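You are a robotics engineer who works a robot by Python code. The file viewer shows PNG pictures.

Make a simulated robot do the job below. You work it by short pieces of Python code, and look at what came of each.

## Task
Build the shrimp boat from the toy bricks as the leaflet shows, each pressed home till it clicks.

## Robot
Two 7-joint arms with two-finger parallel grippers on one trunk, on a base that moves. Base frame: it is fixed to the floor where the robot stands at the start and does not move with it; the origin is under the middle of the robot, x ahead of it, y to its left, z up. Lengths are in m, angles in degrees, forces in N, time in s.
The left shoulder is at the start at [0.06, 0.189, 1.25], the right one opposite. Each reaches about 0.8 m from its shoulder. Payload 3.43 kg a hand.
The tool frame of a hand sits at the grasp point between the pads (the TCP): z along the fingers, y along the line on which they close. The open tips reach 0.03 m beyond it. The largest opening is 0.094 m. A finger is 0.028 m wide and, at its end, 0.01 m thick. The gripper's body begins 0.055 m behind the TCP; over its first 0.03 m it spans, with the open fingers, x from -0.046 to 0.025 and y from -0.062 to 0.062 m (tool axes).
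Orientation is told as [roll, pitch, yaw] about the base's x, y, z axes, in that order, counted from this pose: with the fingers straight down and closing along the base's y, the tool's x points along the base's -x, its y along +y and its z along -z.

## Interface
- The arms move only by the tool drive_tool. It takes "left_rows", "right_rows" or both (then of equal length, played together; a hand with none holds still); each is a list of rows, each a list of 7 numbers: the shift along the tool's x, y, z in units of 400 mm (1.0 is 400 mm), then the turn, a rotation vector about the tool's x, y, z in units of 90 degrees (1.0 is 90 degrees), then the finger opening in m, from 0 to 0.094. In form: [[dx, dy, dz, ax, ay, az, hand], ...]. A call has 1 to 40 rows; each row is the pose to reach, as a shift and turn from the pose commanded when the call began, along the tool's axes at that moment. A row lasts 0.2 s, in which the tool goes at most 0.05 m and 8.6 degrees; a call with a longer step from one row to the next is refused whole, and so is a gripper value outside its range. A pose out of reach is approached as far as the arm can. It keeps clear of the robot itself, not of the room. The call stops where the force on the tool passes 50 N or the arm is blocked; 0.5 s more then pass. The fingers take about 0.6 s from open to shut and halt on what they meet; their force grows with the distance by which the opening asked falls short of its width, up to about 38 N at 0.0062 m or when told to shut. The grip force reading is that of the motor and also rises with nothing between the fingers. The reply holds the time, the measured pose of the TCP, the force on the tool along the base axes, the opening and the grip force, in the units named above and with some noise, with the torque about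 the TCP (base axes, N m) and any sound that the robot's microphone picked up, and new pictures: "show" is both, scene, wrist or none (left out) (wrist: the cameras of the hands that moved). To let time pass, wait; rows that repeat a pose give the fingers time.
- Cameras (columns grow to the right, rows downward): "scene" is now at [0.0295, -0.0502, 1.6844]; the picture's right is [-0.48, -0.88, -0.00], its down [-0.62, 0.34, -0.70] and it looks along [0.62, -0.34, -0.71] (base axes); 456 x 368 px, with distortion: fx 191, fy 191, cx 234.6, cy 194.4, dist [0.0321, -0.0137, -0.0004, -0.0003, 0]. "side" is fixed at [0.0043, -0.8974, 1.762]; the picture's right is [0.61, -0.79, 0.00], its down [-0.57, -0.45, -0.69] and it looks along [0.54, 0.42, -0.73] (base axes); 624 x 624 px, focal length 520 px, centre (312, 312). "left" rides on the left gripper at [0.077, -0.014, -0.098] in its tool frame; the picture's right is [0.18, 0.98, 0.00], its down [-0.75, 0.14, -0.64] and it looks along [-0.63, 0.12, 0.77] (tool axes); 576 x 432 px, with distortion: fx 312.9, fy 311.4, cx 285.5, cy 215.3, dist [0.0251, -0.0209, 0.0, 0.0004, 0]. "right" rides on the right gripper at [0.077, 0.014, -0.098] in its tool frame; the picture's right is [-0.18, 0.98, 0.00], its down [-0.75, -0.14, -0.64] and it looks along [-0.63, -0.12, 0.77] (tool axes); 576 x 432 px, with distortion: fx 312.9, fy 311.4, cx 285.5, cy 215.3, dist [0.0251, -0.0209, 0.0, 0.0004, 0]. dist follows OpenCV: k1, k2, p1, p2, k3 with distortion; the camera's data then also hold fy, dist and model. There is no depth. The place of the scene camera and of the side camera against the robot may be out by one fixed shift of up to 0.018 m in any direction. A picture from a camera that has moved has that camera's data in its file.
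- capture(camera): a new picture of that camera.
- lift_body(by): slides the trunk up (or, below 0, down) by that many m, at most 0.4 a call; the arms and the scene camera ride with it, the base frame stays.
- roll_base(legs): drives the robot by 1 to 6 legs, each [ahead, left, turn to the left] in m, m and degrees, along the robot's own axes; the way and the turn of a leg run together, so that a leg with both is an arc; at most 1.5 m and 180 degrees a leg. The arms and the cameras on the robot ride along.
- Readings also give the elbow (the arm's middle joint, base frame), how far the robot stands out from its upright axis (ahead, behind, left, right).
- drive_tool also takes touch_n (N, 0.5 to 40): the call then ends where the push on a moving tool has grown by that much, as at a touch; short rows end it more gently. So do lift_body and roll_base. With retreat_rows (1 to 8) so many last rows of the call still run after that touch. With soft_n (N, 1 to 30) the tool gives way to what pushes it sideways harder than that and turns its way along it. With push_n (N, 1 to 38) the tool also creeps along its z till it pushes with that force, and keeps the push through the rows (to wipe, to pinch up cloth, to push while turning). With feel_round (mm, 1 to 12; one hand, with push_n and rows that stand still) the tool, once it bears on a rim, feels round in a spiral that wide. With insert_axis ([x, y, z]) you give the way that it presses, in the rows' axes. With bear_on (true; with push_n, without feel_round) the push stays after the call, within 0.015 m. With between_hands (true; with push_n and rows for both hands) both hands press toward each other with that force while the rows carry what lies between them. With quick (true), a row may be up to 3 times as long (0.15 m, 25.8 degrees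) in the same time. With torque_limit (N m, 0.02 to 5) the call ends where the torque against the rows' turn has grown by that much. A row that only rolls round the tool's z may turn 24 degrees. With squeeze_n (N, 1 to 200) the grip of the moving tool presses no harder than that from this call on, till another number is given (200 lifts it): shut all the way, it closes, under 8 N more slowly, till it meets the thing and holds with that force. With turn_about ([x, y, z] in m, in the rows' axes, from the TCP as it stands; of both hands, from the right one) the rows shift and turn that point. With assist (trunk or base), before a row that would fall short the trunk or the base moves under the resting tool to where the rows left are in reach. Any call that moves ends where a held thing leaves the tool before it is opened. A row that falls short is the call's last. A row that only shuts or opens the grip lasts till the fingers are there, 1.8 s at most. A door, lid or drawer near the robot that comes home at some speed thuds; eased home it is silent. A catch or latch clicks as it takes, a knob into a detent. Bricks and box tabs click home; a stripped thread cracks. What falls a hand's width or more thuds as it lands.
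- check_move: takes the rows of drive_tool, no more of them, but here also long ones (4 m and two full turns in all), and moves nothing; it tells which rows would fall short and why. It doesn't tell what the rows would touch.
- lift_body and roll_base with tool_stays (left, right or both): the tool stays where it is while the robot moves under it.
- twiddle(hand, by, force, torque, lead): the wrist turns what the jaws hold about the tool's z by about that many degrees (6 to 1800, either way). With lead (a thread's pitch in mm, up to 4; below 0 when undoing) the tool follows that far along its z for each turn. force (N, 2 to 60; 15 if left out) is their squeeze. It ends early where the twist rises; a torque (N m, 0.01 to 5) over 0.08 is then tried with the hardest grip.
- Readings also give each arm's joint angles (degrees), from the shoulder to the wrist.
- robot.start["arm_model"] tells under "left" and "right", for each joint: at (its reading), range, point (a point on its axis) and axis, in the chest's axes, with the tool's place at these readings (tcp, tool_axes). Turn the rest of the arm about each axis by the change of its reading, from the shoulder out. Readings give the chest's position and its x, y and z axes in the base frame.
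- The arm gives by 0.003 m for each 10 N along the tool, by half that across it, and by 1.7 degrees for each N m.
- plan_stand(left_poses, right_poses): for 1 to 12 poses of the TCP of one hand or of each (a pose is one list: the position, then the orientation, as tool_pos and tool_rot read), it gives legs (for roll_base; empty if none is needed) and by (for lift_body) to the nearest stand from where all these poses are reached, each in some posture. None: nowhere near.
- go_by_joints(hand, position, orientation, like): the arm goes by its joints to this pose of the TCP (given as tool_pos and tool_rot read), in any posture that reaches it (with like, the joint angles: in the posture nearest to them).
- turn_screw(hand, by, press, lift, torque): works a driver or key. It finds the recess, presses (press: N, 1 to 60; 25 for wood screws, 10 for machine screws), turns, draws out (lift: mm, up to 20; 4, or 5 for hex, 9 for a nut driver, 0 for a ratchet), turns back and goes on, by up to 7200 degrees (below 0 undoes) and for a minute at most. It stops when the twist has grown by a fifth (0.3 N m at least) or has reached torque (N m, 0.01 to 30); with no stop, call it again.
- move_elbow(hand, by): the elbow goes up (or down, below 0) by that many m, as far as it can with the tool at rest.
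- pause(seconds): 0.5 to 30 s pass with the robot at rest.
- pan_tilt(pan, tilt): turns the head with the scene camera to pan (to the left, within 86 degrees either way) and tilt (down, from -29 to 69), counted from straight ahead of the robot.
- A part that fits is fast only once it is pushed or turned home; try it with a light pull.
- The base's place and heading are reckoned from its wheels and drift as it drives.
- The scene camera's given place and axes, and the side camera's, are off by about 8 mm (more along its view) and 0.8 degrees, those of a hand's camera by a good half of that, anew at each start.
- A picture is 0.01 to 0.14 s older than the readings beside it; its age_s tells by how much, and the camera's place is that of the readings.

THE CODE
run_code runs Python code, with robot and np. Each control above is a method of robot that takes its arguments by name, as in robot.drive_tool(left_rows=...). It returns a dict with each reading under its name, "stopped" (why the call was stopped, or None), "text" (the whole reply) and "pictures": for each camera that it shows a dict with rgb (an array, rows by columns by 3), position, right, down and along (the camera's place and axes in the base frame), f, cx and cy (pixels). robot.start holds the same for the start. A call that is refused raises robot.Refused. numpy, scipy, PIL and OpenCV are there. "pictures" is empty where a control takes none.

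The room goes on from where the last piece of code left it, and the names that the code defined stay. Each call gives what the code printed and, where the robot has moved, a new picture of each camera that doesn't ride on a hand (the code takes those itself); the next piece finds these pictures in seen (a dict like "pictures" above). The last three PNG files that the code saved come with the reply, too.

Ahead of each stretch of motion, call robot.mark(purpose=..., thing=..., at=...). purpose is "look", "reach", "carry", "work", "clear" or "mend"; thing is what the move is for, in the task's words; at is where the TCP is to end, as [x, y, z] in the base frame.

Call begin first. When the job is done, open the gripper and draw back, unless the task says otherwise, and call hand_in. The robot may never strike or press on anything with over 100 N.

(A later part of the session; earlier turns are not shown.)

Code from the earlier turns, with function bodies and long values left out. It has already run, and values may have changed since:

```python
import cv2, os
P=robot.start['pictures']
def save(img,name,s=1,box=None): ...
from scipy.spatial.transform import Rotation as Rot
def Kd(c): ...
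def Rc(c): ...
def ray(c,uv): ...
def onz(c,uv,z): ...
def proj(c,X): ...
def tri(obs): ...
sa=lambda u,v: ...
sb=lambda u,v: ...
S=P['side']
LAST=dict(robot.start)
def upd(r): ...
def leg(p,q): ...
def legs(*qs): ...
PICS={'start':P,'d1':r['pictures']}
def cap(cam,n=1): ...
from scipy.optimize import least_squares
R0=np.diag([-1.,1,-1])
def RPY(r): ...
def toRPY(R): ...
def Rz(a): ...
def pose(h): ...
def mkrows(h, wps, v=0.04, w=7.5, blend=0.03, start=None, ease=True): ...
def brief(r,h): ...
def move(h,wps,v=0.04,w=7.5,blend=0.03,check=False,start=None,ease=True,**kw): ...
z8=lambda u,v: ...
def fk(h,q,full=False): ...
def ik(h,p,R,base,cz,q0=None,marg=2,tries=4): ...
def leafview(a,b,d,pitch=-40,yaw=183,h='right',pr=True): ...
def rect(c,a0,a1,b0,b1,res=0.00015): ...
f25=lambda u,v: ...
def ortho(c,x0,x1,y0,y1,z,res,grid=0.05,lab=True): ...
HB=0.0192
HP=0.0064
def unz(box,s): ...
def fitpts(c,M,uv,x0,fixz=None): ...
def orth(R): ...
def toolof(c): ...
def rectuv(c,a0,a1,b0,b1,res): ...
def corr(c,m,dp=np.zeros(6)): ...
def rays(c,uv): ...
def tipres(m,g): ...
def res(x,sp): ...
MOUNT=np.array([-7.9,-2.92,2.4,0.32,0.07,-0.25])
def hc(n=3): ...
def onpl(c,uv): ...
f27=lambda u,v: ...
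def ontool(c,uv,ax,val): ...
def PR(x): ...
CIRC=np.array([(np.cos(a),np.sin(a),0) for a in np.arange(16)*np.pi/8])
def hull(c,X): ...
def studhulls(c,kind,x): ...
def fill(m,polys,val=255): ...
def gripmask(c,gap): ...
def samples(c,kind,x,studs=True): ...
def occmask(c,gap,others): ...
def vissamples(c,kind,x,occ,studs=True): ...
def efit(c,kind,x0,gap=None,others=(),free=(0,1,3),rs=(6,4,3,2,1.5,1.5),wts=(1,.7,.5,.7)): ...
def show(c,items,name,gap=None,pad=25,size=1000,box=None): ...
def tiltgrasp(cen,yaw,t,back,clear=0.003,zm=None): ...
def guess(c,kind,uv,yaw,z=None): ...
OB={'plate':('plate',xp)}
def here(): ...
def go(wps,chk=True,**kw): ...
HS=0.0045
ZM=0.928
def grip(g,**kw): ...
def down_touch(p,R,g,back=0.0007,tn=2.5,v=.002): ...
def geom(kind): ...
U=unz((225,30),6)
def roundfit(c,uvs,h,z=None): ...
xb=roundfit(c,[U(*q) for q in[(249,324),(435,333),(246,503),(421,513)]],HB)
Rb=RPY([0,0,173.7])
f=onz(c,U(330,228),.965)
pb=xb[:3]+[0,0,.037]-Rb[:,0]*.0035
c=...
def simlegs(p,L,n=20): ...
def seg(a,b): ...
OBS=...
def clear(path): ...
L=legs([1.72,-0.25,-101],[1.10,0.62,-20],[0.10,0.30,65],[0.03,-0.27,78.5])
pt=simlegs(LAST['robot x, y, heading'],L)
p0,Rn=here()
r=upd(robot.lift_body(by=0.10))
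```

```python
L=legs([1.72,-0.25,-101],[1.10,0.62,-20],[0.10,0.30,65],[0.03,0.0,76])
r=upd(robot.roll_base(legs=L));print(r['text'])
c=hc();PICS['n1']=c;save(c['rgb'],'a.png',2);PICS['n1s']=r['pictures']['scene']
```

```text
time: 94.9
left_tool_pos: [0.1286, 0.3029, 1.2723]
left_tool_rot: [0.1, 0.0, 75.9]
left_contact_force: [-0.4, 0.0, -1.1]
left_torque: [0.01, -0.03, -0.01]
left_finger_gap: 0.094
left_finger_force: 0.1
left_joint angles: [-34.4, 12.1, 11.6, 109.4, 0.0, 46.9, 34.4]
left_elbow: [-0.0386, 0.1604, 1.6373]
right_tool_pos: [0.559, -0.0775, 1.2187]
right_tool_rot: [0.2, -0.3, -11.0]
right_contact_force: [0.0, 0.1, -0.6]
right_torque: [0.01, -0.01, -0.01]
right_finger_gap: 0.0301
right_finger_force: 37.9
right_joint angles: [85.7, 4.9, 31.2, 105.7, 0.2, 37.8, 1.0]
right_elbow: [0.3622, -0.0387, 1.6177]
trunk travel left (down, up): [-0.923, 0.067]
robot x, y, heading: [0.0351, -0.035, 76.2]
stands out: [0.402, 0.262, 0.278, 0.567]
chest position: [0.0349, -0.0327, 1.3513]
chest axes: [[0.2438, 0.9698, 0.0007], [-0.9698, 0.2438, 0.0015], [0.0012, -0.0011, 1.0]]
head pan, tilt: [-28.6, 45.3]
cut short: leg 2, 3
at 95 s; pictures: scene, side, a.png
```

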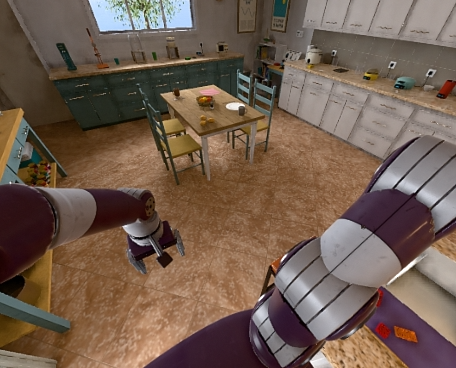

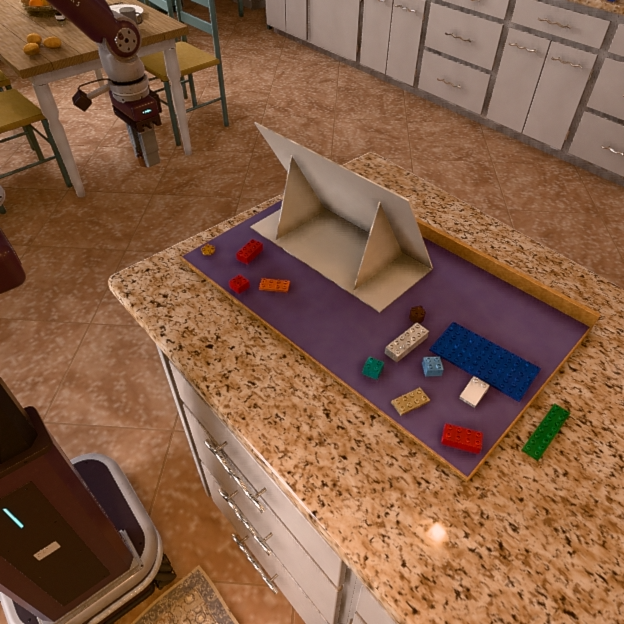

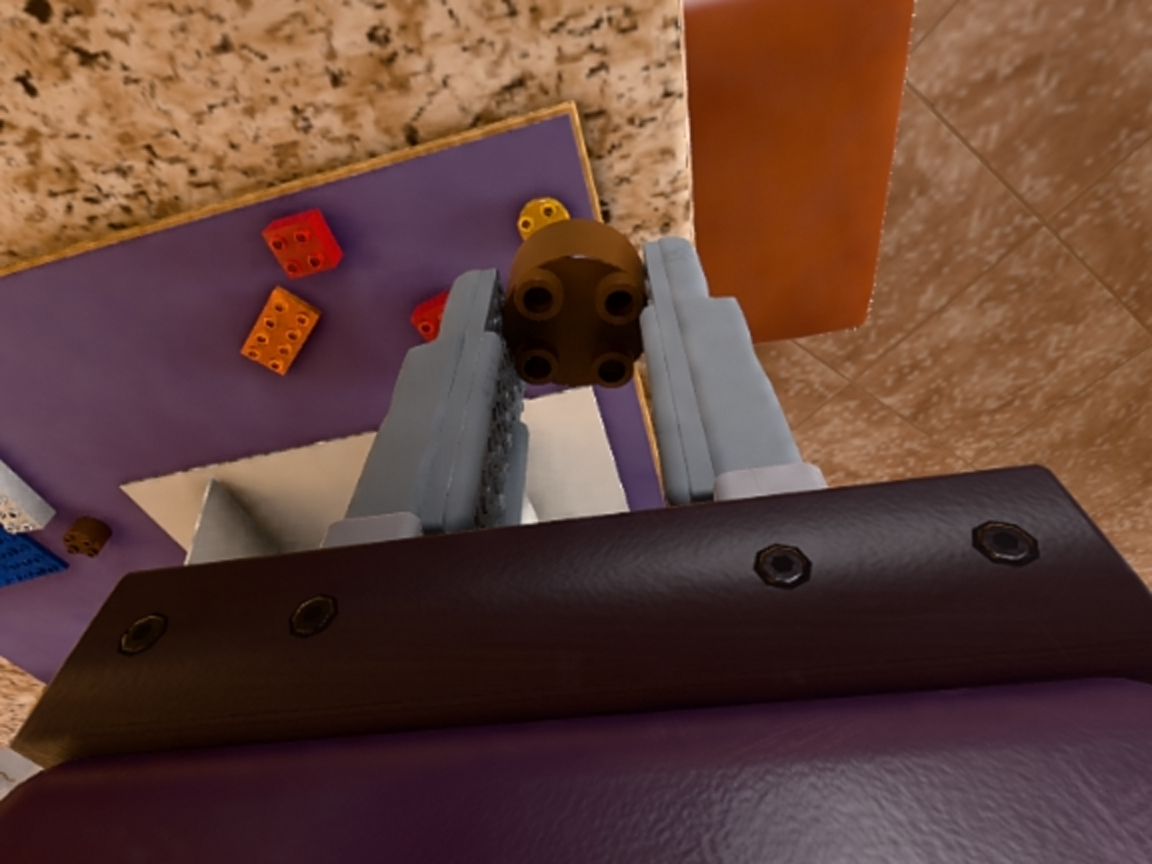

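```python
U=unz((0,0),2);c0=corr(P['right'],MOUNT)
e1=onz(c0,U(20,314),.905);e2=onz(c0,U(1140,335),.905);dv=(e2-e1)/np.linalg.norm(e2-e1);du=np.array([dv[1],-dv[0],0]);print('edge',e1,e2,np.degrees(np.arctan2(dv[1],dv[0])))
for a,b in(((672,237),(408,883)),((455,233),(528,1020)),((650,157),(437,980)),((483,155),(541,1105)),((632,100),(464,1070)),((505,97),(553,1183))):
    X,e=tri([(c0,U(*a)),(S,U(*b))]);print(X.round(3),np.round(e,3),'u',round((X-e1)@du,3),'u from hand cam',round((onz(c0,U(*a),X[2]-.01)-e1)@du,3))
for z in(0,.05,.1):print('drawer bottom',z,(onz(c0,U(450,97),z)-e1)@du)
c=PICS['n1']
for k,q,z in(('tray corner',(575,103),ZM),('tray edge',(0,270),ZM),('stand near R',(121,487),.931),('stand near L',(591,388),.931),('counter end',(681,5),.91),('counter end',(693,240),.91),('plate corner',(68,567),ZM+HP),('brown1',(84,543),ZM+HB+.003)):
    print(k,onz(c,U(*q),z).round(4))
print('far frame: stand near R',onz(PICS['f1'],unz((0,0),2.4)(311,371),.931), 'counter edge',onz(PICS['f1'],unz((0,0),2.4)(60,658),.914),onz(PICS['f9'],U(250,492),.914),onz(PICS['f9'],U(960,463),.914))
xo=efit(c,'p24',guess(c,'p24',U(281,333),-53),.03)
x22=efit(c,'b22',guess(c,'b22',U(297,250),-10),.03)
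xp=OB['plate'][1];print('plate corner far frame',xp[:3]+Rz(xp[3])@[.096,-.048,0])
```

```text
edge [ 0.23124196 -0.87702387  0.905     ] [ 0.39717632 -0.05253692  0.905     ] 78.6207943420472
[ 0.3   -0.386  0.799] [0.003 0.003] u -0.03 u from hand cam -0.022
[ 0.273 -0.572  0.778] [0.002 0.002] u -0.019 u from hand cam -0.013
[ 0.302 -0.384  0.566] [0.004 0.004] u -0.028 u from hand cam -0.021
[ 0.272 -0.573  0.552] [0.002 0.002] u -0.02 u from hand cam -0.015
[ 0.303 -0.385  0.283] [0.005 0.005] u -0.027 u from hand cam -0.02
[ 0.271 -0.573  0.263] [0.003 0.003] u -0.021 u from hand cam -0.016
drawer bottom 0 0.0395298565589686
drawer bottom 0.05 0.028873691395668134
drawer bottom 0.1 0.018217526232367567
tray corner [ 0.5756 -0.0818  0.928 ]
tray edge [ 0.5314 -0.4732  0.928 ]
stand near R [ 0.7154 -0.5566  0.931 ]
stand near L [ 0.7622 -0.1407  0.931 ]
counter end [ 0.5557 -0.0135  0.91  ]
counter end [ 0.6858 -0.0395  0.91  ]
plate corner [ 0.7794 -0.6884  0.9344]
brown1 [ 0.7469 -0.6191  0.9502]
far frame: stand near R [ 0.69849446 -0.54856585  0.931     ] counter edge [ 0.38658386 -0.11507483  0.914     ] [ 0.27671873 -0.58493751  0.914     ] [ 0.10971131 -1.5685875   0.914     ]
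p24 fit [ 0.637  -0.3285  0.928 ] [-59.6] n 238 med px 0.24
b22 fit [ 0.5868 -0.2687  0.928 ] [-5.54] n 161 med px 0.15
plate corner far frame [ 0.76578743 -0.68600096  0.92536337]
at 95 s; pictures: none, as the robot has not moved
```

```python
E0=np.array([.29,-.589]);DU=np.array([.9803,-.1977]);DV=np.array([.1977,.9803])
def uvxy(u,v):return list(E0+u*DU+v*DV)
def xyuv(p):return np.round([(np.array(p[:2])-E0)@DU,(np.array(p[:2])-E0)@DV],3)
r=upd(robot.roll_base(legs=legs(uvxy(-.268,.075)+[78.6])));brief(r,'right');print(r['robot x, y, heading'],xyuv(r['chest position']),r['chest axes'])
c=hc();PICS['n2']=c;save(c['rgb'],'a.png',2)
s=cap('side',2);PICS['n2side']=s;save(s['rgb'],'b.png',4,(0,380,360,624))
```

```text
time=97.7; tool_pos=[0.5688, -0.4601, 1.2199]; tool_rot=[-0.1, -0.4, -8.0]; contact_force=[-0.1, 0.6, 0.0]; torque=[0.0, 0.02, 0.0]; finger_gap=0.0301; finger_force=37.9; joint angles=[85.7, 4.8, 31.2, 105.8, 0.2, 37.8, 1.0]; elbow=[0.3709, -0.439, 1.6167]; chest position=[0.0417, -0.4413, 1.3498]; stopped=None
[0.0386, -0.4457, 78.5] [-0.273  0.096] [[0.1958, 0.9806, -0.0022], [-0.9806, 0.1958, 0.0011], [0.0015, 0.002, 1.0]]
at 98 s; pictures: scene, side, a.png, b.png
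```

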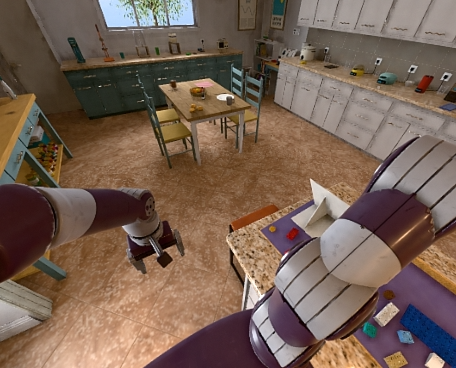

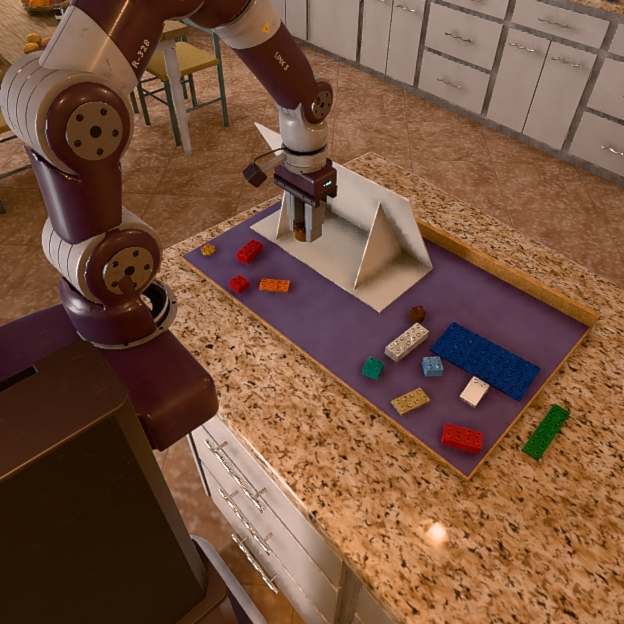

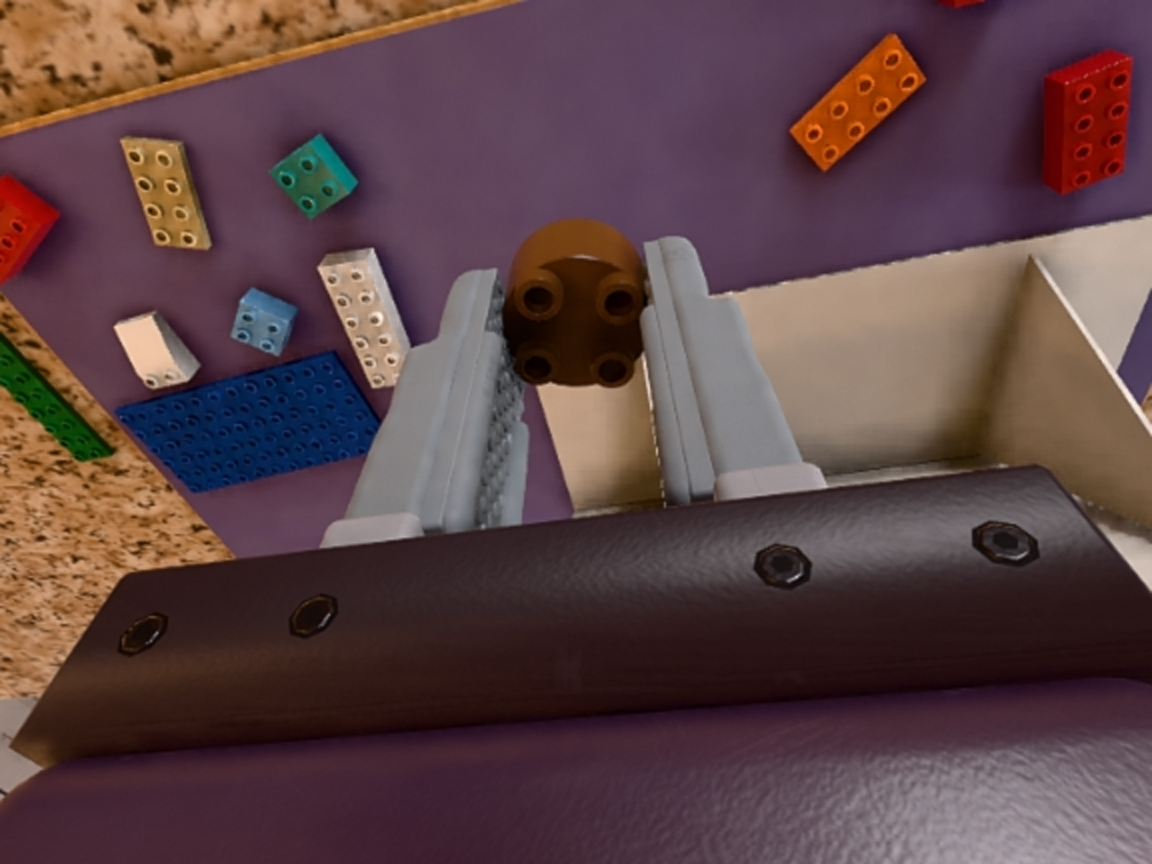

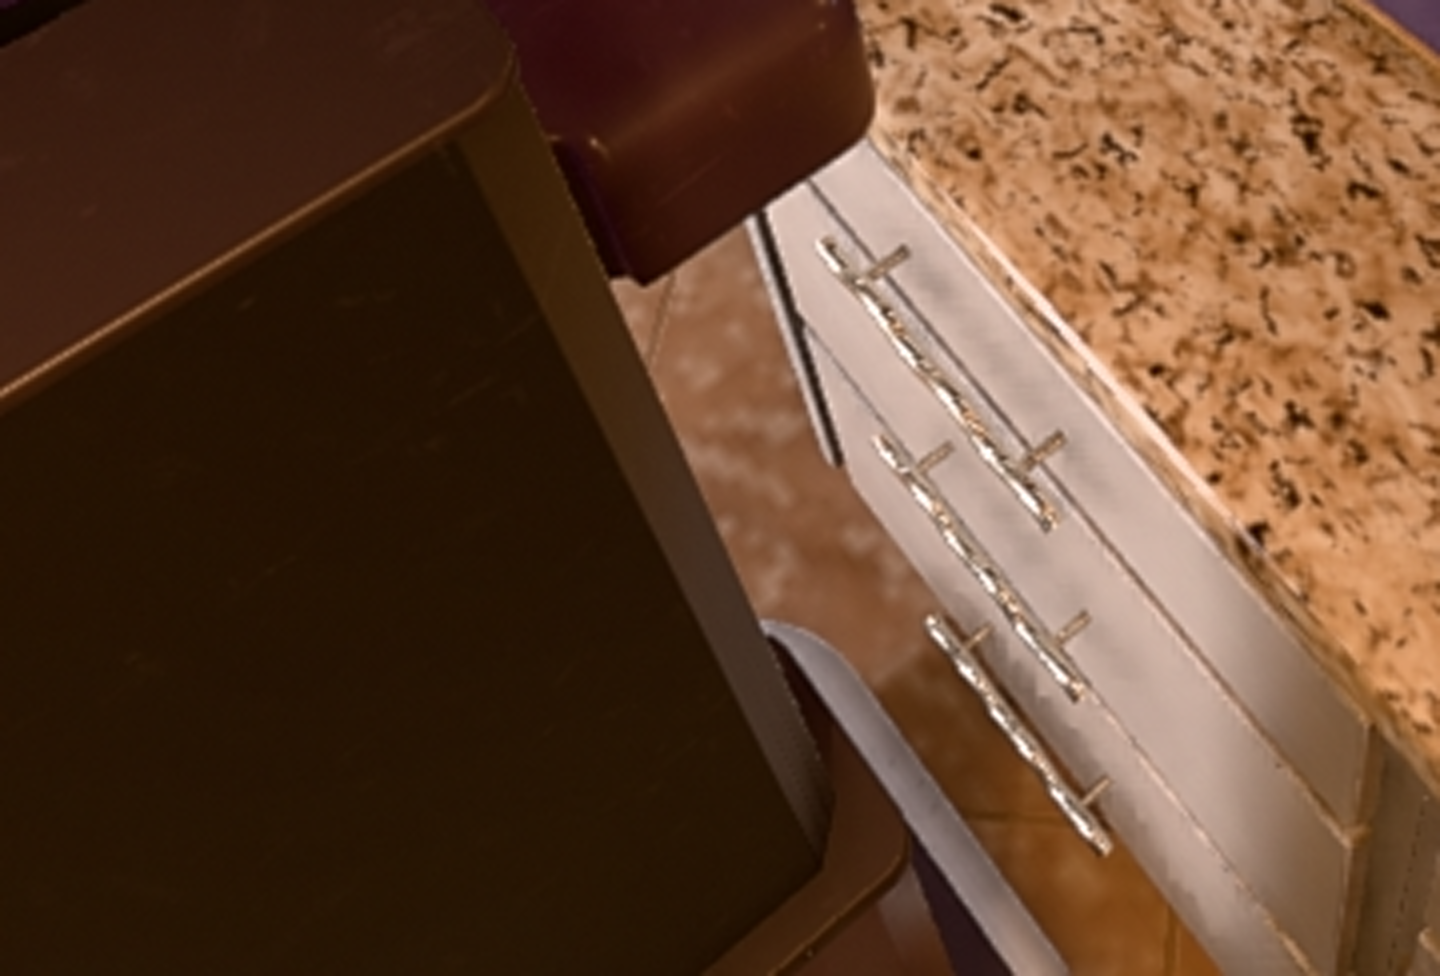

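```python
c=PICS['n2'];U=unz((0,0),2)
NB={}
for nm,k,uv,yw in(('redB','red',(1098,122),0),('orange','p24',(860,105),-59),('teal','b22',(309,184),11),('tan','p24',(166,196),-23),('lblue','b22',(260,326),42),('white','white',(360,325),-9)):
    NB[nm]=(k,efit(c,k,guess(c,k,U(*uv),yw),.03))
x,e=fitpts(c,[[.096,.048,0],[-.096,.048,0],[-.096,-.048,HP]],[U(335,350),U(118,408),U(193,492)],[.73,-.79,.93,88],fixz=ZM)
NB['plate']=('plate',efit(c,'plate',x,.03,rs=(3,2,1.5)))
show(c,list(NB.values()),'b.png',.03,size=1200)
pS=np.array([.60,-.505,.966]);RS_=RPY([0,0,5])
robot.mark(purpose='carry',thing='brown round brick',at=pS.tolist())
go([(pS+[0,0,.05],RS_,0),(pS+[0,0,.008],RS_,0)])
down_touch(pS-[0,0,.008],RS_,0,back=0,v=.003)
p0,Rn=here();print(p0,PICS['f13']['tp'])
if LAST['stopped']:
    robot.mark(purpose='clear',thing='brown round brick',at=(p0+[0,0,.05]).tolist())
    grip(.046)
    xr=NB['redB'][1];pr=xr[:3]+[0,0,.039];Rr=RPY([0,0,xr[3]])
    robot.mark(purpose='reach',thing='red 2x4 brick',at=pr.tolist())
    go([(p0+[0,0,.055],Rn,.046),(pr+[-.005,0,.05],Rr,.046)],blend=.025)
    c=hc();PICS['n3']=c;xr=efit(c,'red',xr,.046);efit(c,'red',xr,.046,free=(0,1,2,3),rs=(3,2,1.5));show(c,[('red',xr)],'a.png',.046,size=800)
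```

```text
red fit [ 0.6811 -0.2007  0.928 ] [6.2] n 307 med px 0.39
p24 fit [ 0.6329 -0.3182  0.928 ] [-59.73] n 281 med px 0.13
b22 fit [ 0.5705 -0.6208  0.928 ] [11.25] n 161 med px 0.13
p24 fit [ 0.5536 -0.7147  0.928 ] [-24.21] n 207 med px 0.15
b22 fit [ 0.6442 -0.7089  0.928 ] [41.64] n 168 med px 0.13
white fit [ 0.6671 -0.6387  0.928 ] [-9.51] n 228 med px 0.24
plate fit [ 0.7275 -0.7764  0.928 ] [88.24] n 1286 med px 0.62
b.png box (32, 0, 576, 271) scale 2
time=99.8; tool_pos=[0.5991, -0.5092, 0.9756]; tool_rot=[0.2, -0.4, 4.7]; contact_force=[0.0, -0.3, -0.7]; torque=[-0.02, -0.01, -0.03]; finger_gap=0.0301; finger_force=37.6; joint angles=[92.3, 45.2, 41.4, 80.4, 1.4, 12.7, -19.8]; elbow=[0.5009, -0.4861, 1.4375]; chest position=[0.0425, -0.4448, 1.3498]; stopped=None
  EXTRA: ["right joints allow a turn about the tool's z of: [190.0, -150.0]"]
time=101.2; tool_pos=[0.5978, -0.5078, 0.967]; tool_rot=[-0.2, 0.1, 4.8]; contact_force=[-0.3, -0.7, -0.2]; torque=[0.01, 0.01, 0.03]; finger_gap=0.0301; finger_force=37.8; joint angles=[91.9, 46.8, 41.3, 79.3, -0.8, 12.5, -17.2]; elbow=[0.5037, -0.4821, 1.4305]; chest position=[0.0424, -0.4449, 1.3497]; stopped=stopped in row 5 (right hand): the force on the tool changed by as much as was asked; the commanded pose now lies on the row's line, as far along as the tool got
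  EXTRA: ["right joints allow a turn about the tool's z of: [190.0, -150.0]", "stopped in row 5 (right hand): the force on the tool changed by as much as was asked; the commanded pose now lies on the row's line, as far along as the tool got"]
[ 0.59751277 -0.50603514  0.96612171] [ 0.92381424 -0.85672293  0.9666917 ]
time=101.9; tool_pos=[0.5985, -0.5072, 0.9671]; tool_rot=[-0.2, 0.1, 4.8]; contact_force=[-0.7, 0.2, 0.8]; torque=[0.02, 0.02, -0.01]; finger_gap=0.0463; finger_force=0.1; joint angles=[91.9, 47.0, 41.2, 79.2, -0.8, 12.6, -17.1]; elbow=[0.5037, -0.4821, 1.4305]; chest position=[0.0425, -0.4449, 1.3497]; stopped=None
  EXTRA: ['left_mean force: [0.31, 0.34, -0.48]', 'right_mean force: [0.07, 0.1, 0.25]', "right joints allow a turn about the tool's z of: [190.0, -150.0]"]
time=104.7; tool_pos=[0.6733, -0.2002, 1.0174]; tool_rot=[0.2, 0.0, 6.6]; contact_force=[-0.3, 0.5, 0.4]; torque=[0.01, 0.0, 0.01]; finger_gap=0.0463; finger_force=0.1; joint angles=[51.7, 58.1, 25.0, 60.3, 0.3, 36.5, 20.2]; elbow=[0.5006, -0.2882, 1.4192]; chest position=[0.0435, -0.4438, 1.3503]; stopped=None
  EXTRA: ["right joints allow a turn about the tool's z of: [150.0, -190.0]"]
red fit [ 0.6815 -0.2009  0.928 ] [6.39] n 266 med px 0.25
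red fit [ 0.6818 -0.201   0.9271] [6.38] n 271 med px 0.25
a.png box (219, 36, 345, 210) scale 4
at 105 s; pictures: scene, side, b.png, a.png
```

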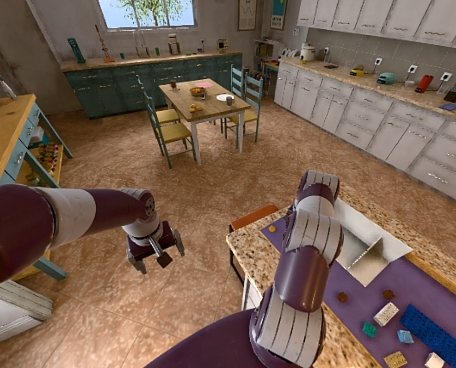

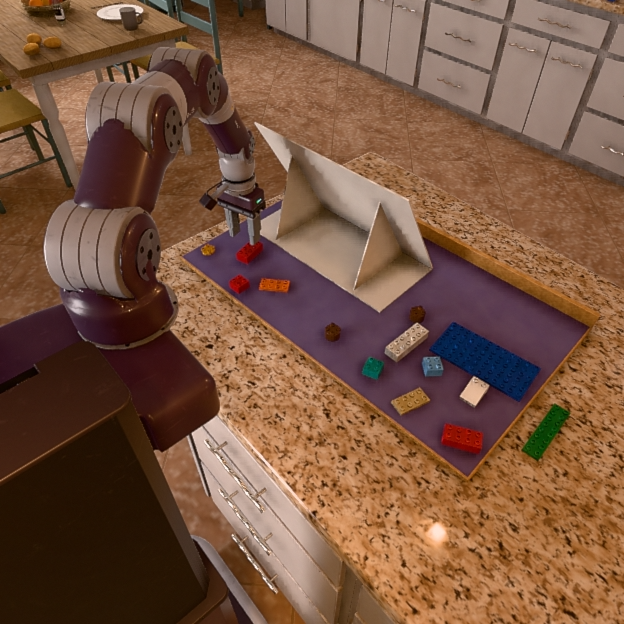

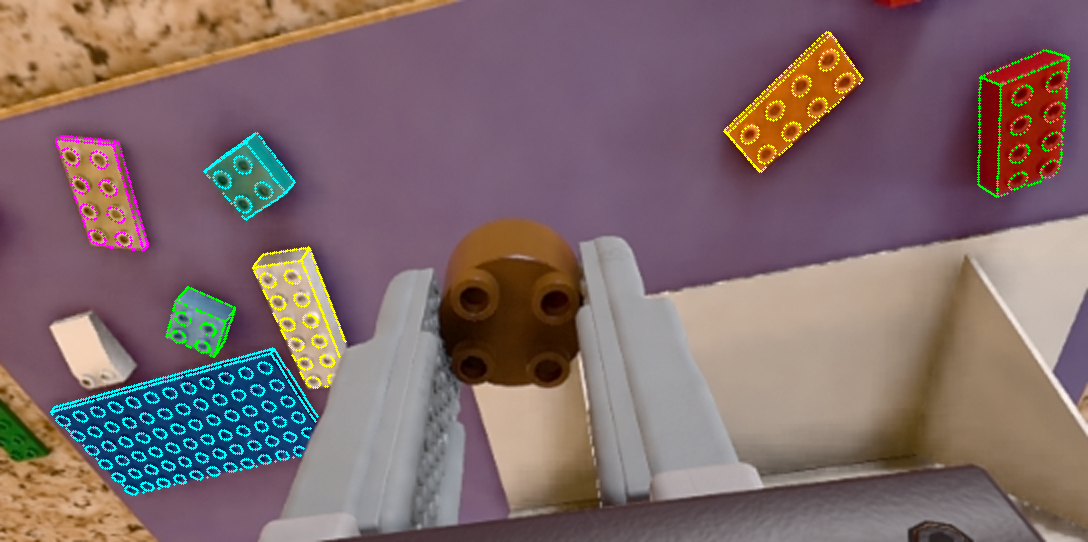

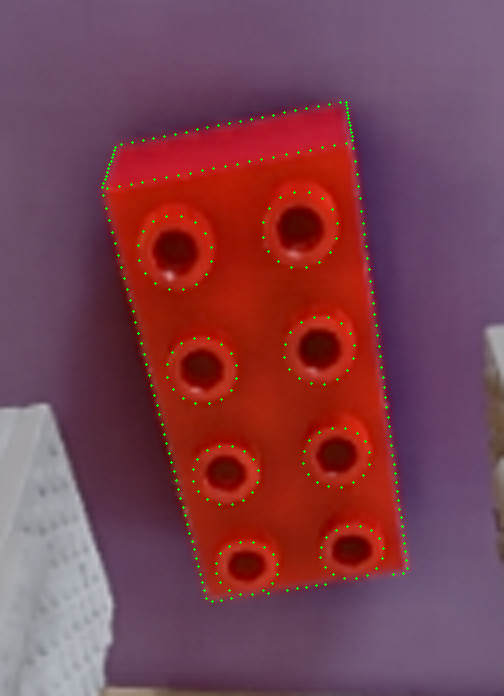

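```python
pr=np.array([xr[0],xr[1],ZM+.038]);Rr=RPY([0,0,xr[3]])
go([(pr+[0,0,.022],Rr,.046),(pr,Rr,.046)],v=.015,blend=.008)
assert LAST['stopped'] is None
grip(0)
c=hc();PICS['n4']=c
def inhand(c,kind,x0,free=(0,1,2,3,4,5),gap=None,**kw):
    gap=gap or LAST['right_finger_gap']
    x=efit(c,kind,np.r_[x0,0,0][:6],gap,free=[f for f in free if f<4],**kw)
    if max(free)>3:x=efit(c,kind,x,gap,free=free,rs=(2,1.5,1.5))
    p,R=PR(x);pt=c['tR'].T@(p-c['tp']);Rt=c['tR'].T@R
    print('  in tool mm',(pt*1000).round(2),'rot',Rot.from_matrix(R0@Rt).as_euler('xyz',degrees=True).round(2));return x,pt,Rt
x,pt,Rt=inhand(c,'red',xr);show(c,[('red',x)],'a.png',.0305,size=700)
robot.mark(purpose='carry',thing='red 2x4 brick',at=[.729,-.728,.973])
go([(pr+[-.005,0,.07],Rr,0),([.61,-.47,1.06],RPY([0,0,75]),0)])
r=upd(robot.roll_base(legs=legs(uvxy(-.228,-.165)+[78.6])));brief(r,'right');print(r['robot x, y, heading'],xyuv(r['chest position']),r['chest axes'])
c=hc();PICS['n5']=c;save(c['rgb'],'b.png',2)
```

```text
time=106.7; tool_pos=[0.6804, -0.2033, 0.9693]; tool_rot=[-0.3, -0.2, 6.1]; contact_force=[0.1, 0.1, 0.6]; torque=[-0.02, 0.01, 0.03]; finger_gap=0.0463; finger_force=0.0; joint angles=[52.3, 67.8, 23.1, 53.1, -0.4, 35.8, 20.6]; elbow=[0.5067, -0.2883, 1.3738]; chest position=[0.0437, -0.4434, 1.3503]; stopped=None
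  EXTRA: ["right joints allow a turn about the tool's z of: [150.0, -190.0]"]
time=107.8; tool_pos=[0.6801, -0.2035, 0.9692]; tool_rot=[0.0, -0.3, 6.0]; contact_force=[1.5, 0.2, -0.3]; torque=[0.03, -0.01, 0.01]; finger_gap=0.0304; finger_force=37.9; joint angles=[52.4, 67.6, 23.3, 53.4, -0.2, 35.3, 20.4]; elbow=[0.5067, -0.2883, 1.3738]; chest position=[0.0436, -0.4435, 1.3503]; stopped=None
  EXTRA: ['left_mean force: [0.04, -0.21, 0.24]', 'right_mean force: [0.03, 0.08, 0.18]', "right joints allow a turn about the tool's z of: [150.0, -190.0]"]
red fit [ 0.6827 -0.203   0.929 ] [6.24 0.   0.  ] n 164 med px 0.26
red fit [ 0.6826 -0.2029  0.929 ] [6.25 0.24 0.64] n 160 med px 0.25
  in tool mm [ 0.11 -0.26 39.59] rot [0.2  0.99 0.15]
a.png box (206, 44, 345, 250) scale 3
time=111.4; tool_pos=[0.6117, -0.4704, 1.0605]; tool_rot=[0.5, 0.3, 75.0]; contact_force=[-0.2, -0.2, -1.0]; torque=[0.02, 0.02, 0.0]; finger_gap=0.0304; finger_force=38.7; joint angles=[85.9, 32.0, 38.3, 88.5, -0.4, 21.6, -81.9]; elbow=[0.4789, -0.4538, 1.5088]; chest position=[0.044, -0.4446, 1.3507]; stopped=None
  EXTRA: ["right joints allow a turn about the tool's z of: [250.0, -90.0]"]
time=113.4; tool_pos=[0.6082, -0.7244, 1.0608]; tool_rot=[0.3, 0.4, 75.0]; contact_force=[0.4, 0.6, -0.3]; torque=[-0.06, -0.02, -0.01]; finger_gap=0.0304; finger_force=37.7; joint angles=[85.9, 31.9, 38.3, 88.6, -0.4, 21.5, -81.9]; elbow=[0.478, -0.709, 1.5062]; chest position=[0.0402, -0.6981, 1.3508]; stopped=None
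[0.0397, -0.699, 78.5] [-0.223 -0.156] [[0.1973, 0.9803, -0.0033], [-0.9803, 0.1973, 0.001], [0.0016, 0.003, 1.0]]
at 113 s; pictures: scene, side, a.png, b.png
```

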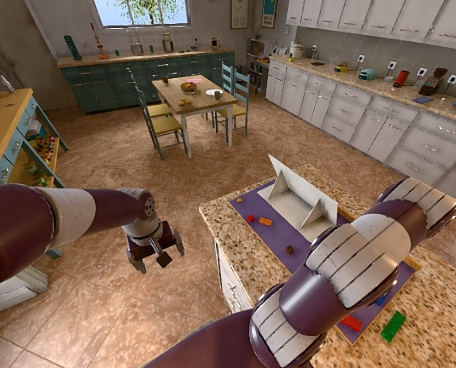

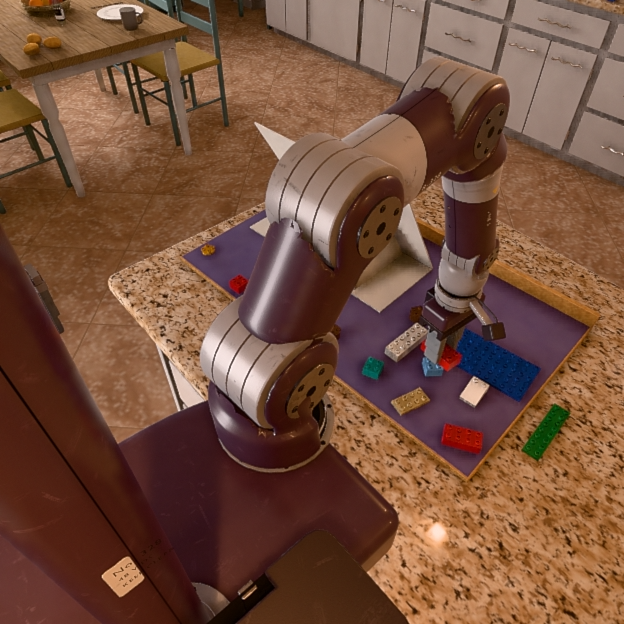

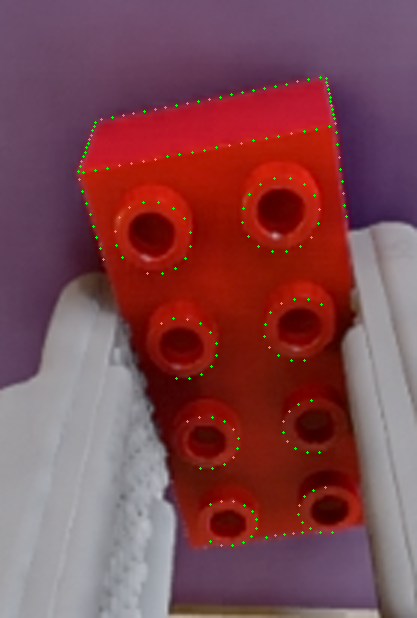

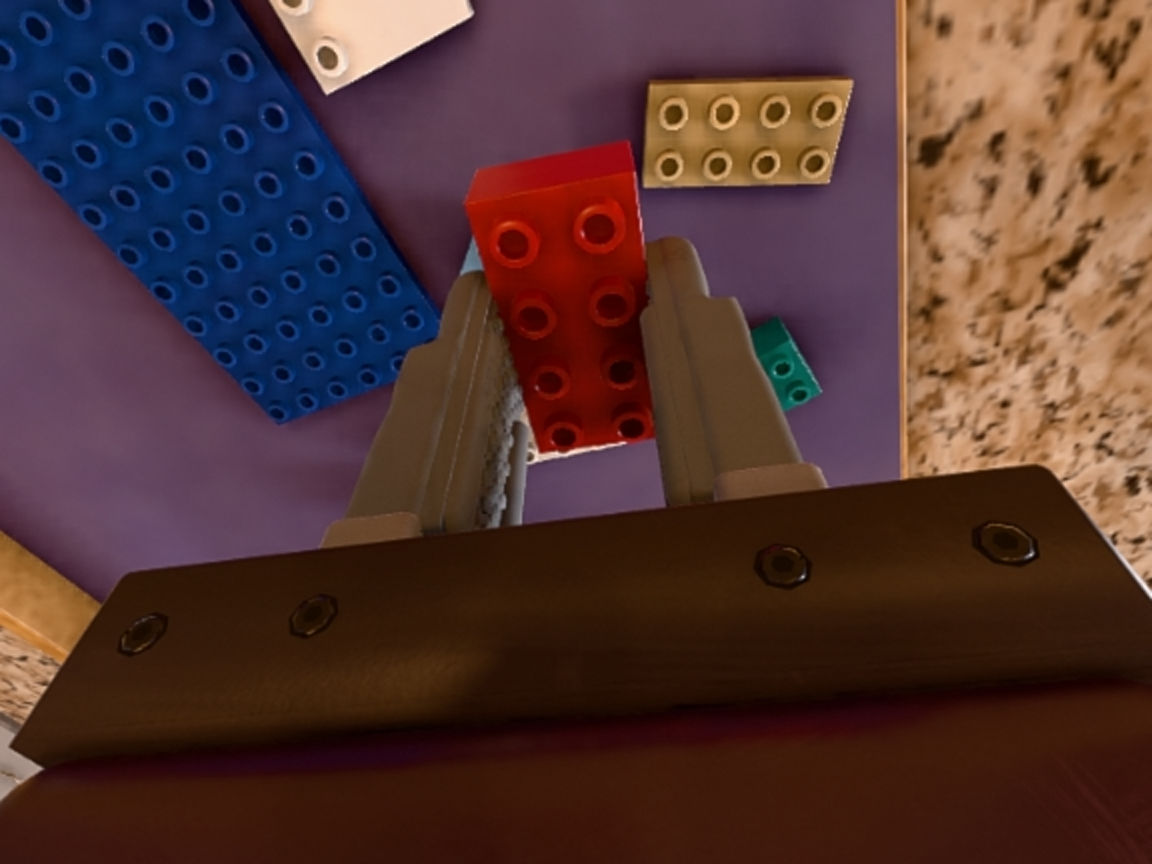

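```python
AN=np.arange(24)*np.pi/12
def studfind(c,kind,x,occ,sr=.0035):
    V,Fc,st,h,t=geom(kind);p,R=PR(x);im=np.sqrt(c['rgb'].astype(np.float32)+4).sum(2);H,W=occ.shape;res=.0001
    n=int((sr+.0045)/res);g=np.arange(-n,n+1)*res;Ms=[];Us=[];Sc=[]
    for s in st:
        ring=proj(c,(CIRC*.0038+[s[0],s[1],h+HS])@R.T+p)
        if ring.min()<2 or ring[:,0].max()>W-3 or ring[:,1].max()>H-3:continue
        iu=np.round(ring).astype(int)
        if occ[iu[:,1],iu[:,0]].any():continue
        cs=np.array([[-1,-1],[1,-1],[1,1],[-1,1]])
        Hm=cv2.getPerspectiveTransform(((cs+1)*n).astype(np.float32),proj(c,np.c_[cs*n*res+s,np.full(4,h+HS)]@R.T+p).astype(np.float32))
        pa=cv2.warpPerspective(im,Hm,(2*n+1,2*n+1),flags=cv2.INTER_CUBIC|cv2.WARP_INVERSE_MAP,borderMode=cv2.BORDER_REPLICATE)
        m=int(sr/res);sc=0
        sub=lambda r,a:cv2.getRectSubPix(pa,(2*m+1,2*m+1),(float(n+r/res*np.cos(a)),float(n+r/res*np.sin(a))))
        for a in AN:
            d=sub(.0034,a)-sub(.0022,a);sc=sc+np.arcsinh(d/1.0)
        j,i=np.unravel_index(sc.argmax(),sc.shape)
        if min(i,j)==0 or max(i,j)==2*m:continue
        Ms.append([s[0],s[1],h+HS]);Us.append(proj(c,np.array([s[0]+(i-m)*res,s[1]+(j-m)*res,h+HS])@R.T+p)[0]);Sc.append(sc.max()/24)
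    return np.array(Ms).reshape(-1,3),np.array(Us).reshape(-1,2),np.array(Sc)
def sfit(c,parts,x0,gap=None,others=(),free=(0,1,3),srs=(.005,.002),tag=''):
    # parts: list of (kind, local pose) bottom first, rigid with pose x
    if isinstance(parts,str):tag=tag or parts;parts=[(parts,np.zeros(4))]
    x=np.r_[x0,0,0][:6].astype(float);free=list(free);sc=np.array([.001,.001,.001,1,1,1])[free]
    for sr in srs:
        Wp=world(parts,x);MM=[];UU=[]
        for i,(k,xl) in enumerate(parts):
            Ms,Us,Sc=studfind(c,k,Wp[i][1],occmask(c,gap,list(others)+Wp[i+1:]),sr);ok=Sc>.35
            pl,Rl=PR(xl);MM.append(Ms[ok]@Rl.T+pl);UU.append(Us[ok])
        MM=np.concatenate(MM);UU=np.concatenate(UU)
        def f(d):
            y=x.copy();y[free]+=d*sc;p,R=PR(y);return (proj(c,MM@R.T+p)-UU).ravel()
        so=least_squares(f,np.zeros(len(free)),loss='soft_l1',f_scale=.4);so=least_squares(f,so.x,loss='cauchy',f_scale=.4);x[free]+=so.x*sc
    print(tag,'studs',len(MM),x[:3].round(4),x[3:].round(2),'med/max px',np.median(np.abs(so.fun)).round(2),np.abs(so.fun).max().round(1));return x
def toX(p,R):
    yaw=np.degrees(np.arctan2(R[1,0],R[0,0]));e=Rot.from_matrix(Rz(-yaw)@R).as_euler('xyz',degrees=True);return np.r_[p,yaw,e[0],e[1]]
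def world(parts,x):
    p,R=PR(x);return [(k,toX(p+R@PR(xl)[0],R@PR(xl)[1])) for k,xl in parts]
def held(c):return (HK,toX(c['tp']+c['tR']@HPt,c['tR']@HRt))
def sethand(c,kind,x):
    global HK,HPt,HRt
    p,R=PR(x);HK=kind;HPt=c['tR'].T@(p-c['tp']);HRt=c['tR'].T@R
    print('  in tool mm',(HPt*1000).round(2),'rot',Rot.from_matrix(R0@HRt).as_euler('xyz',degrees=True).round(2))
c=PICS['n4']
x=sfit(c,'red',x,.0305,free=range(6));sethand(c,'red',x)
x=sfit(c,'red',x[:4],.0305,free=(0,1,2,3));sethand(c,'red',x)
BUILT=[('plate',np.zeros(4))]
c=PICS['n5']
XP=sfit(c,BUILT,NB['plate'][1],.0305,[held(c)],srs=(.007,.002))
sfit(c,BUILT,XP,.0305,[held(c)],free=(0,1,2,3));sfit(c,BUILT,XP,.0305,[held(c)],free=range(6))
show(c,world(BUILT,XP)+[held(c)],'a.png',.0305,size=1400)
sfit(PICS['f1'],BUILT,OB['plate'][1],.094,free=range(6))
```

```text
red studs 2 [ 0.6815 -0.2031  0.93  ] [ 6.19 -0.06  0.62] med/max px 0.0 0.0
  in tool mm [ 1.2  -0.28 38.56] rot [-0.09  0.96  0.08]
red studs 2 [ 0.6819 -0.2029  0.93  ] [6.55 0.   0.  ] med/max px 0.0 0.0
  in tool mm [ 0.85 -0.12 38.56] rot [-0.03  0.34  0.44]
 studs 50 [ 0.727  -0.7753  0.928 ] [88.32  0.    0.  ] med/max px 0.24 0.8
 studs 51 [ 0.728  -0.7752  0.9265] [88.37  0.    0.  ] med/max px 0.06 0.3
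 studs 51 [ 0.728  -0.7752  0.9266] [88.33 -0.    0.12] med/max px 0.04 0.3
a.png box (0, 0, 346, 250) scale 4
 studs 66 [ 0.7182 -0.7794  0.9287] [ 8.858e+01 -1.000e-02  4.000e-02] med/max px 0.08 0.3
at 113 s; pictures: a.png
```

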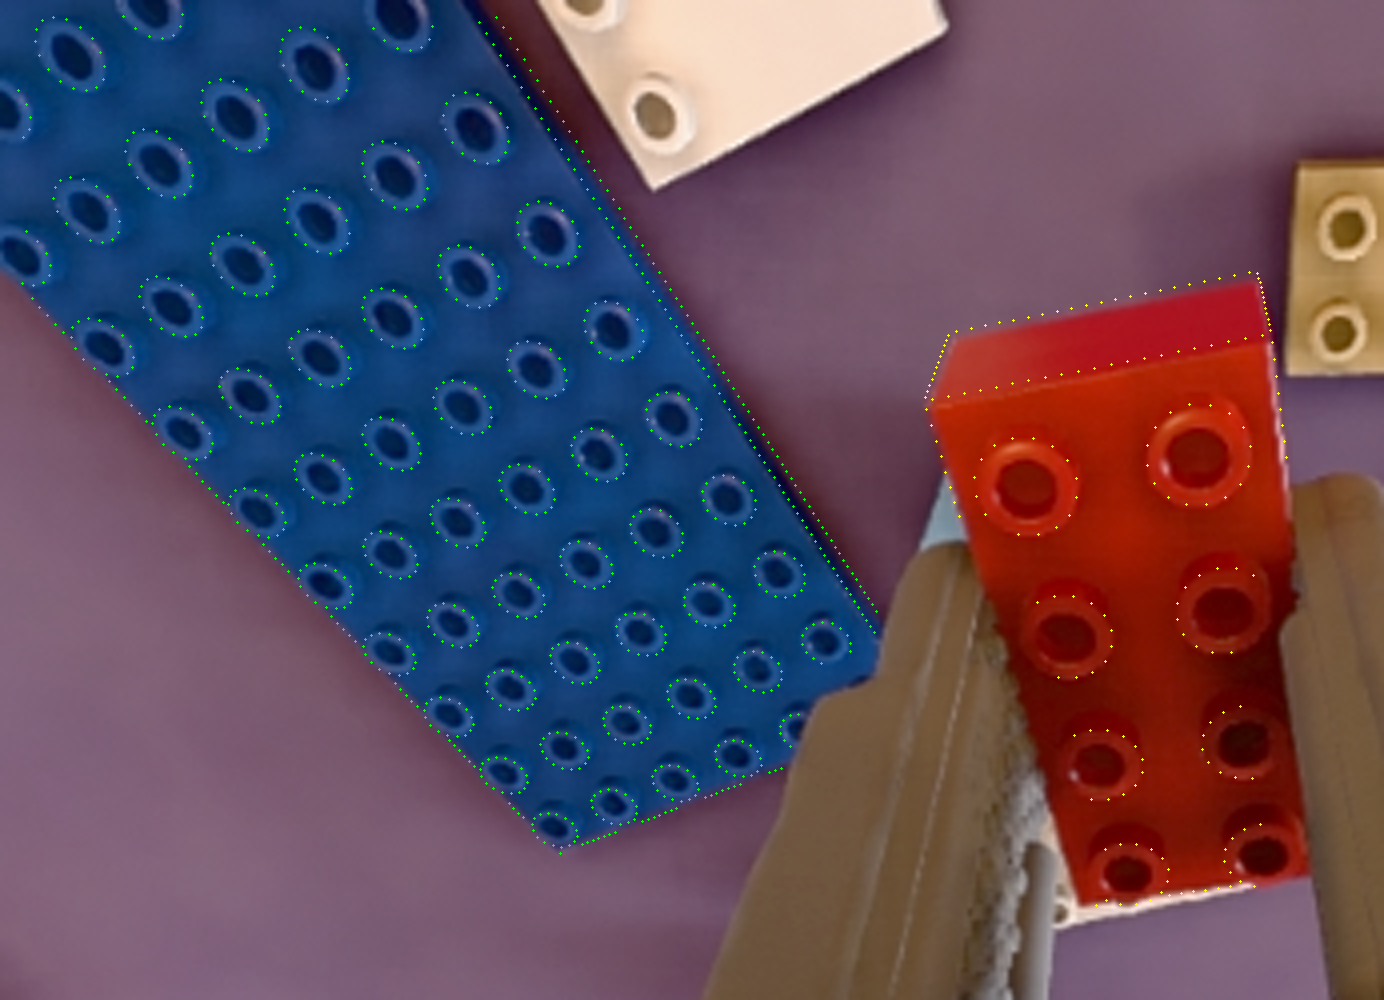

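```python
c=PICS['n5']
XP=sfit(c,BUILT,XP,.0305,[held(c)],free=(0,1,2,3))
for k in('n4','n5'):
    c=PICS[k]
    x=sfit(c,'red',held(c)[1],None,free=range(6),srs=(.003,.002));sethand(c,'red',x)
    x=sfit(c,'red',x[:4] if k=='n4' else x,None,free=(0,1,2,3),srs=(.002,));sethand(c,'red',x)
show(c,[('red',x)],'a.png',None,size=1000,pad=10)
xt=sfit(c,'p24',NB['tan'][1],.0305,free=(0,1,2,3));show(c,[('p24',xt)],'b.png',None,size=1000,pad=10)
show(c,world(BUILT,XP),'c.png',.0305,box=(100,80,230,220))
```

```text
studs 51 [ 0.728  -0.7752  0.9265] [88.37  0.    0.  ] med/max px 0.06 0.3
red studs 8 [ 0.6826 -0.2026  0.9291] [ 6.58  0.83 -0.66] med/max px 0.1 0.5
  in tool mm [ 0.06  0.07 39.44] rot [ 0.8  -0.32  0.47]
red studs 8 [ 0.6819 -0.203   0.9299] [6.41 0.   0.  ] med/max px 0.14 0.8
  in tool mm [ 0.81 -0.21 38.65] rot [-0.03  0.34  0.31]
red studs 8 [ 0.608  -0.7234  1.0204] [7.555e+01 1.200e+00 2.000e-02] med/max px 0.14 0.5
  in tool mm [ 0.    0.17 39.34] rot [ 0.86 -0.37  0.44]
red studs 8 [ 0.608  -0.7235  1.0204] [7.548e+01 1.200e+00 2.000e-02] med/max px 0.16 0.4
  in tool mm [ 0.08  0.13 39.25] rot [ 0.86 -0.37  0.37]
a.png box (221, 58, 343, 236) scale 5
p24 studs 8 [ 0.5536 -0.7115  0.9265] [-24.19   0.     0.  ] med/max px 0.01 0.1
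b.png box (310, 27, 435, 103) scale 8
c.png box (100, 80, 230, 220) scale 7
at 113 s; pictures: a.png, b.png, c.png
```

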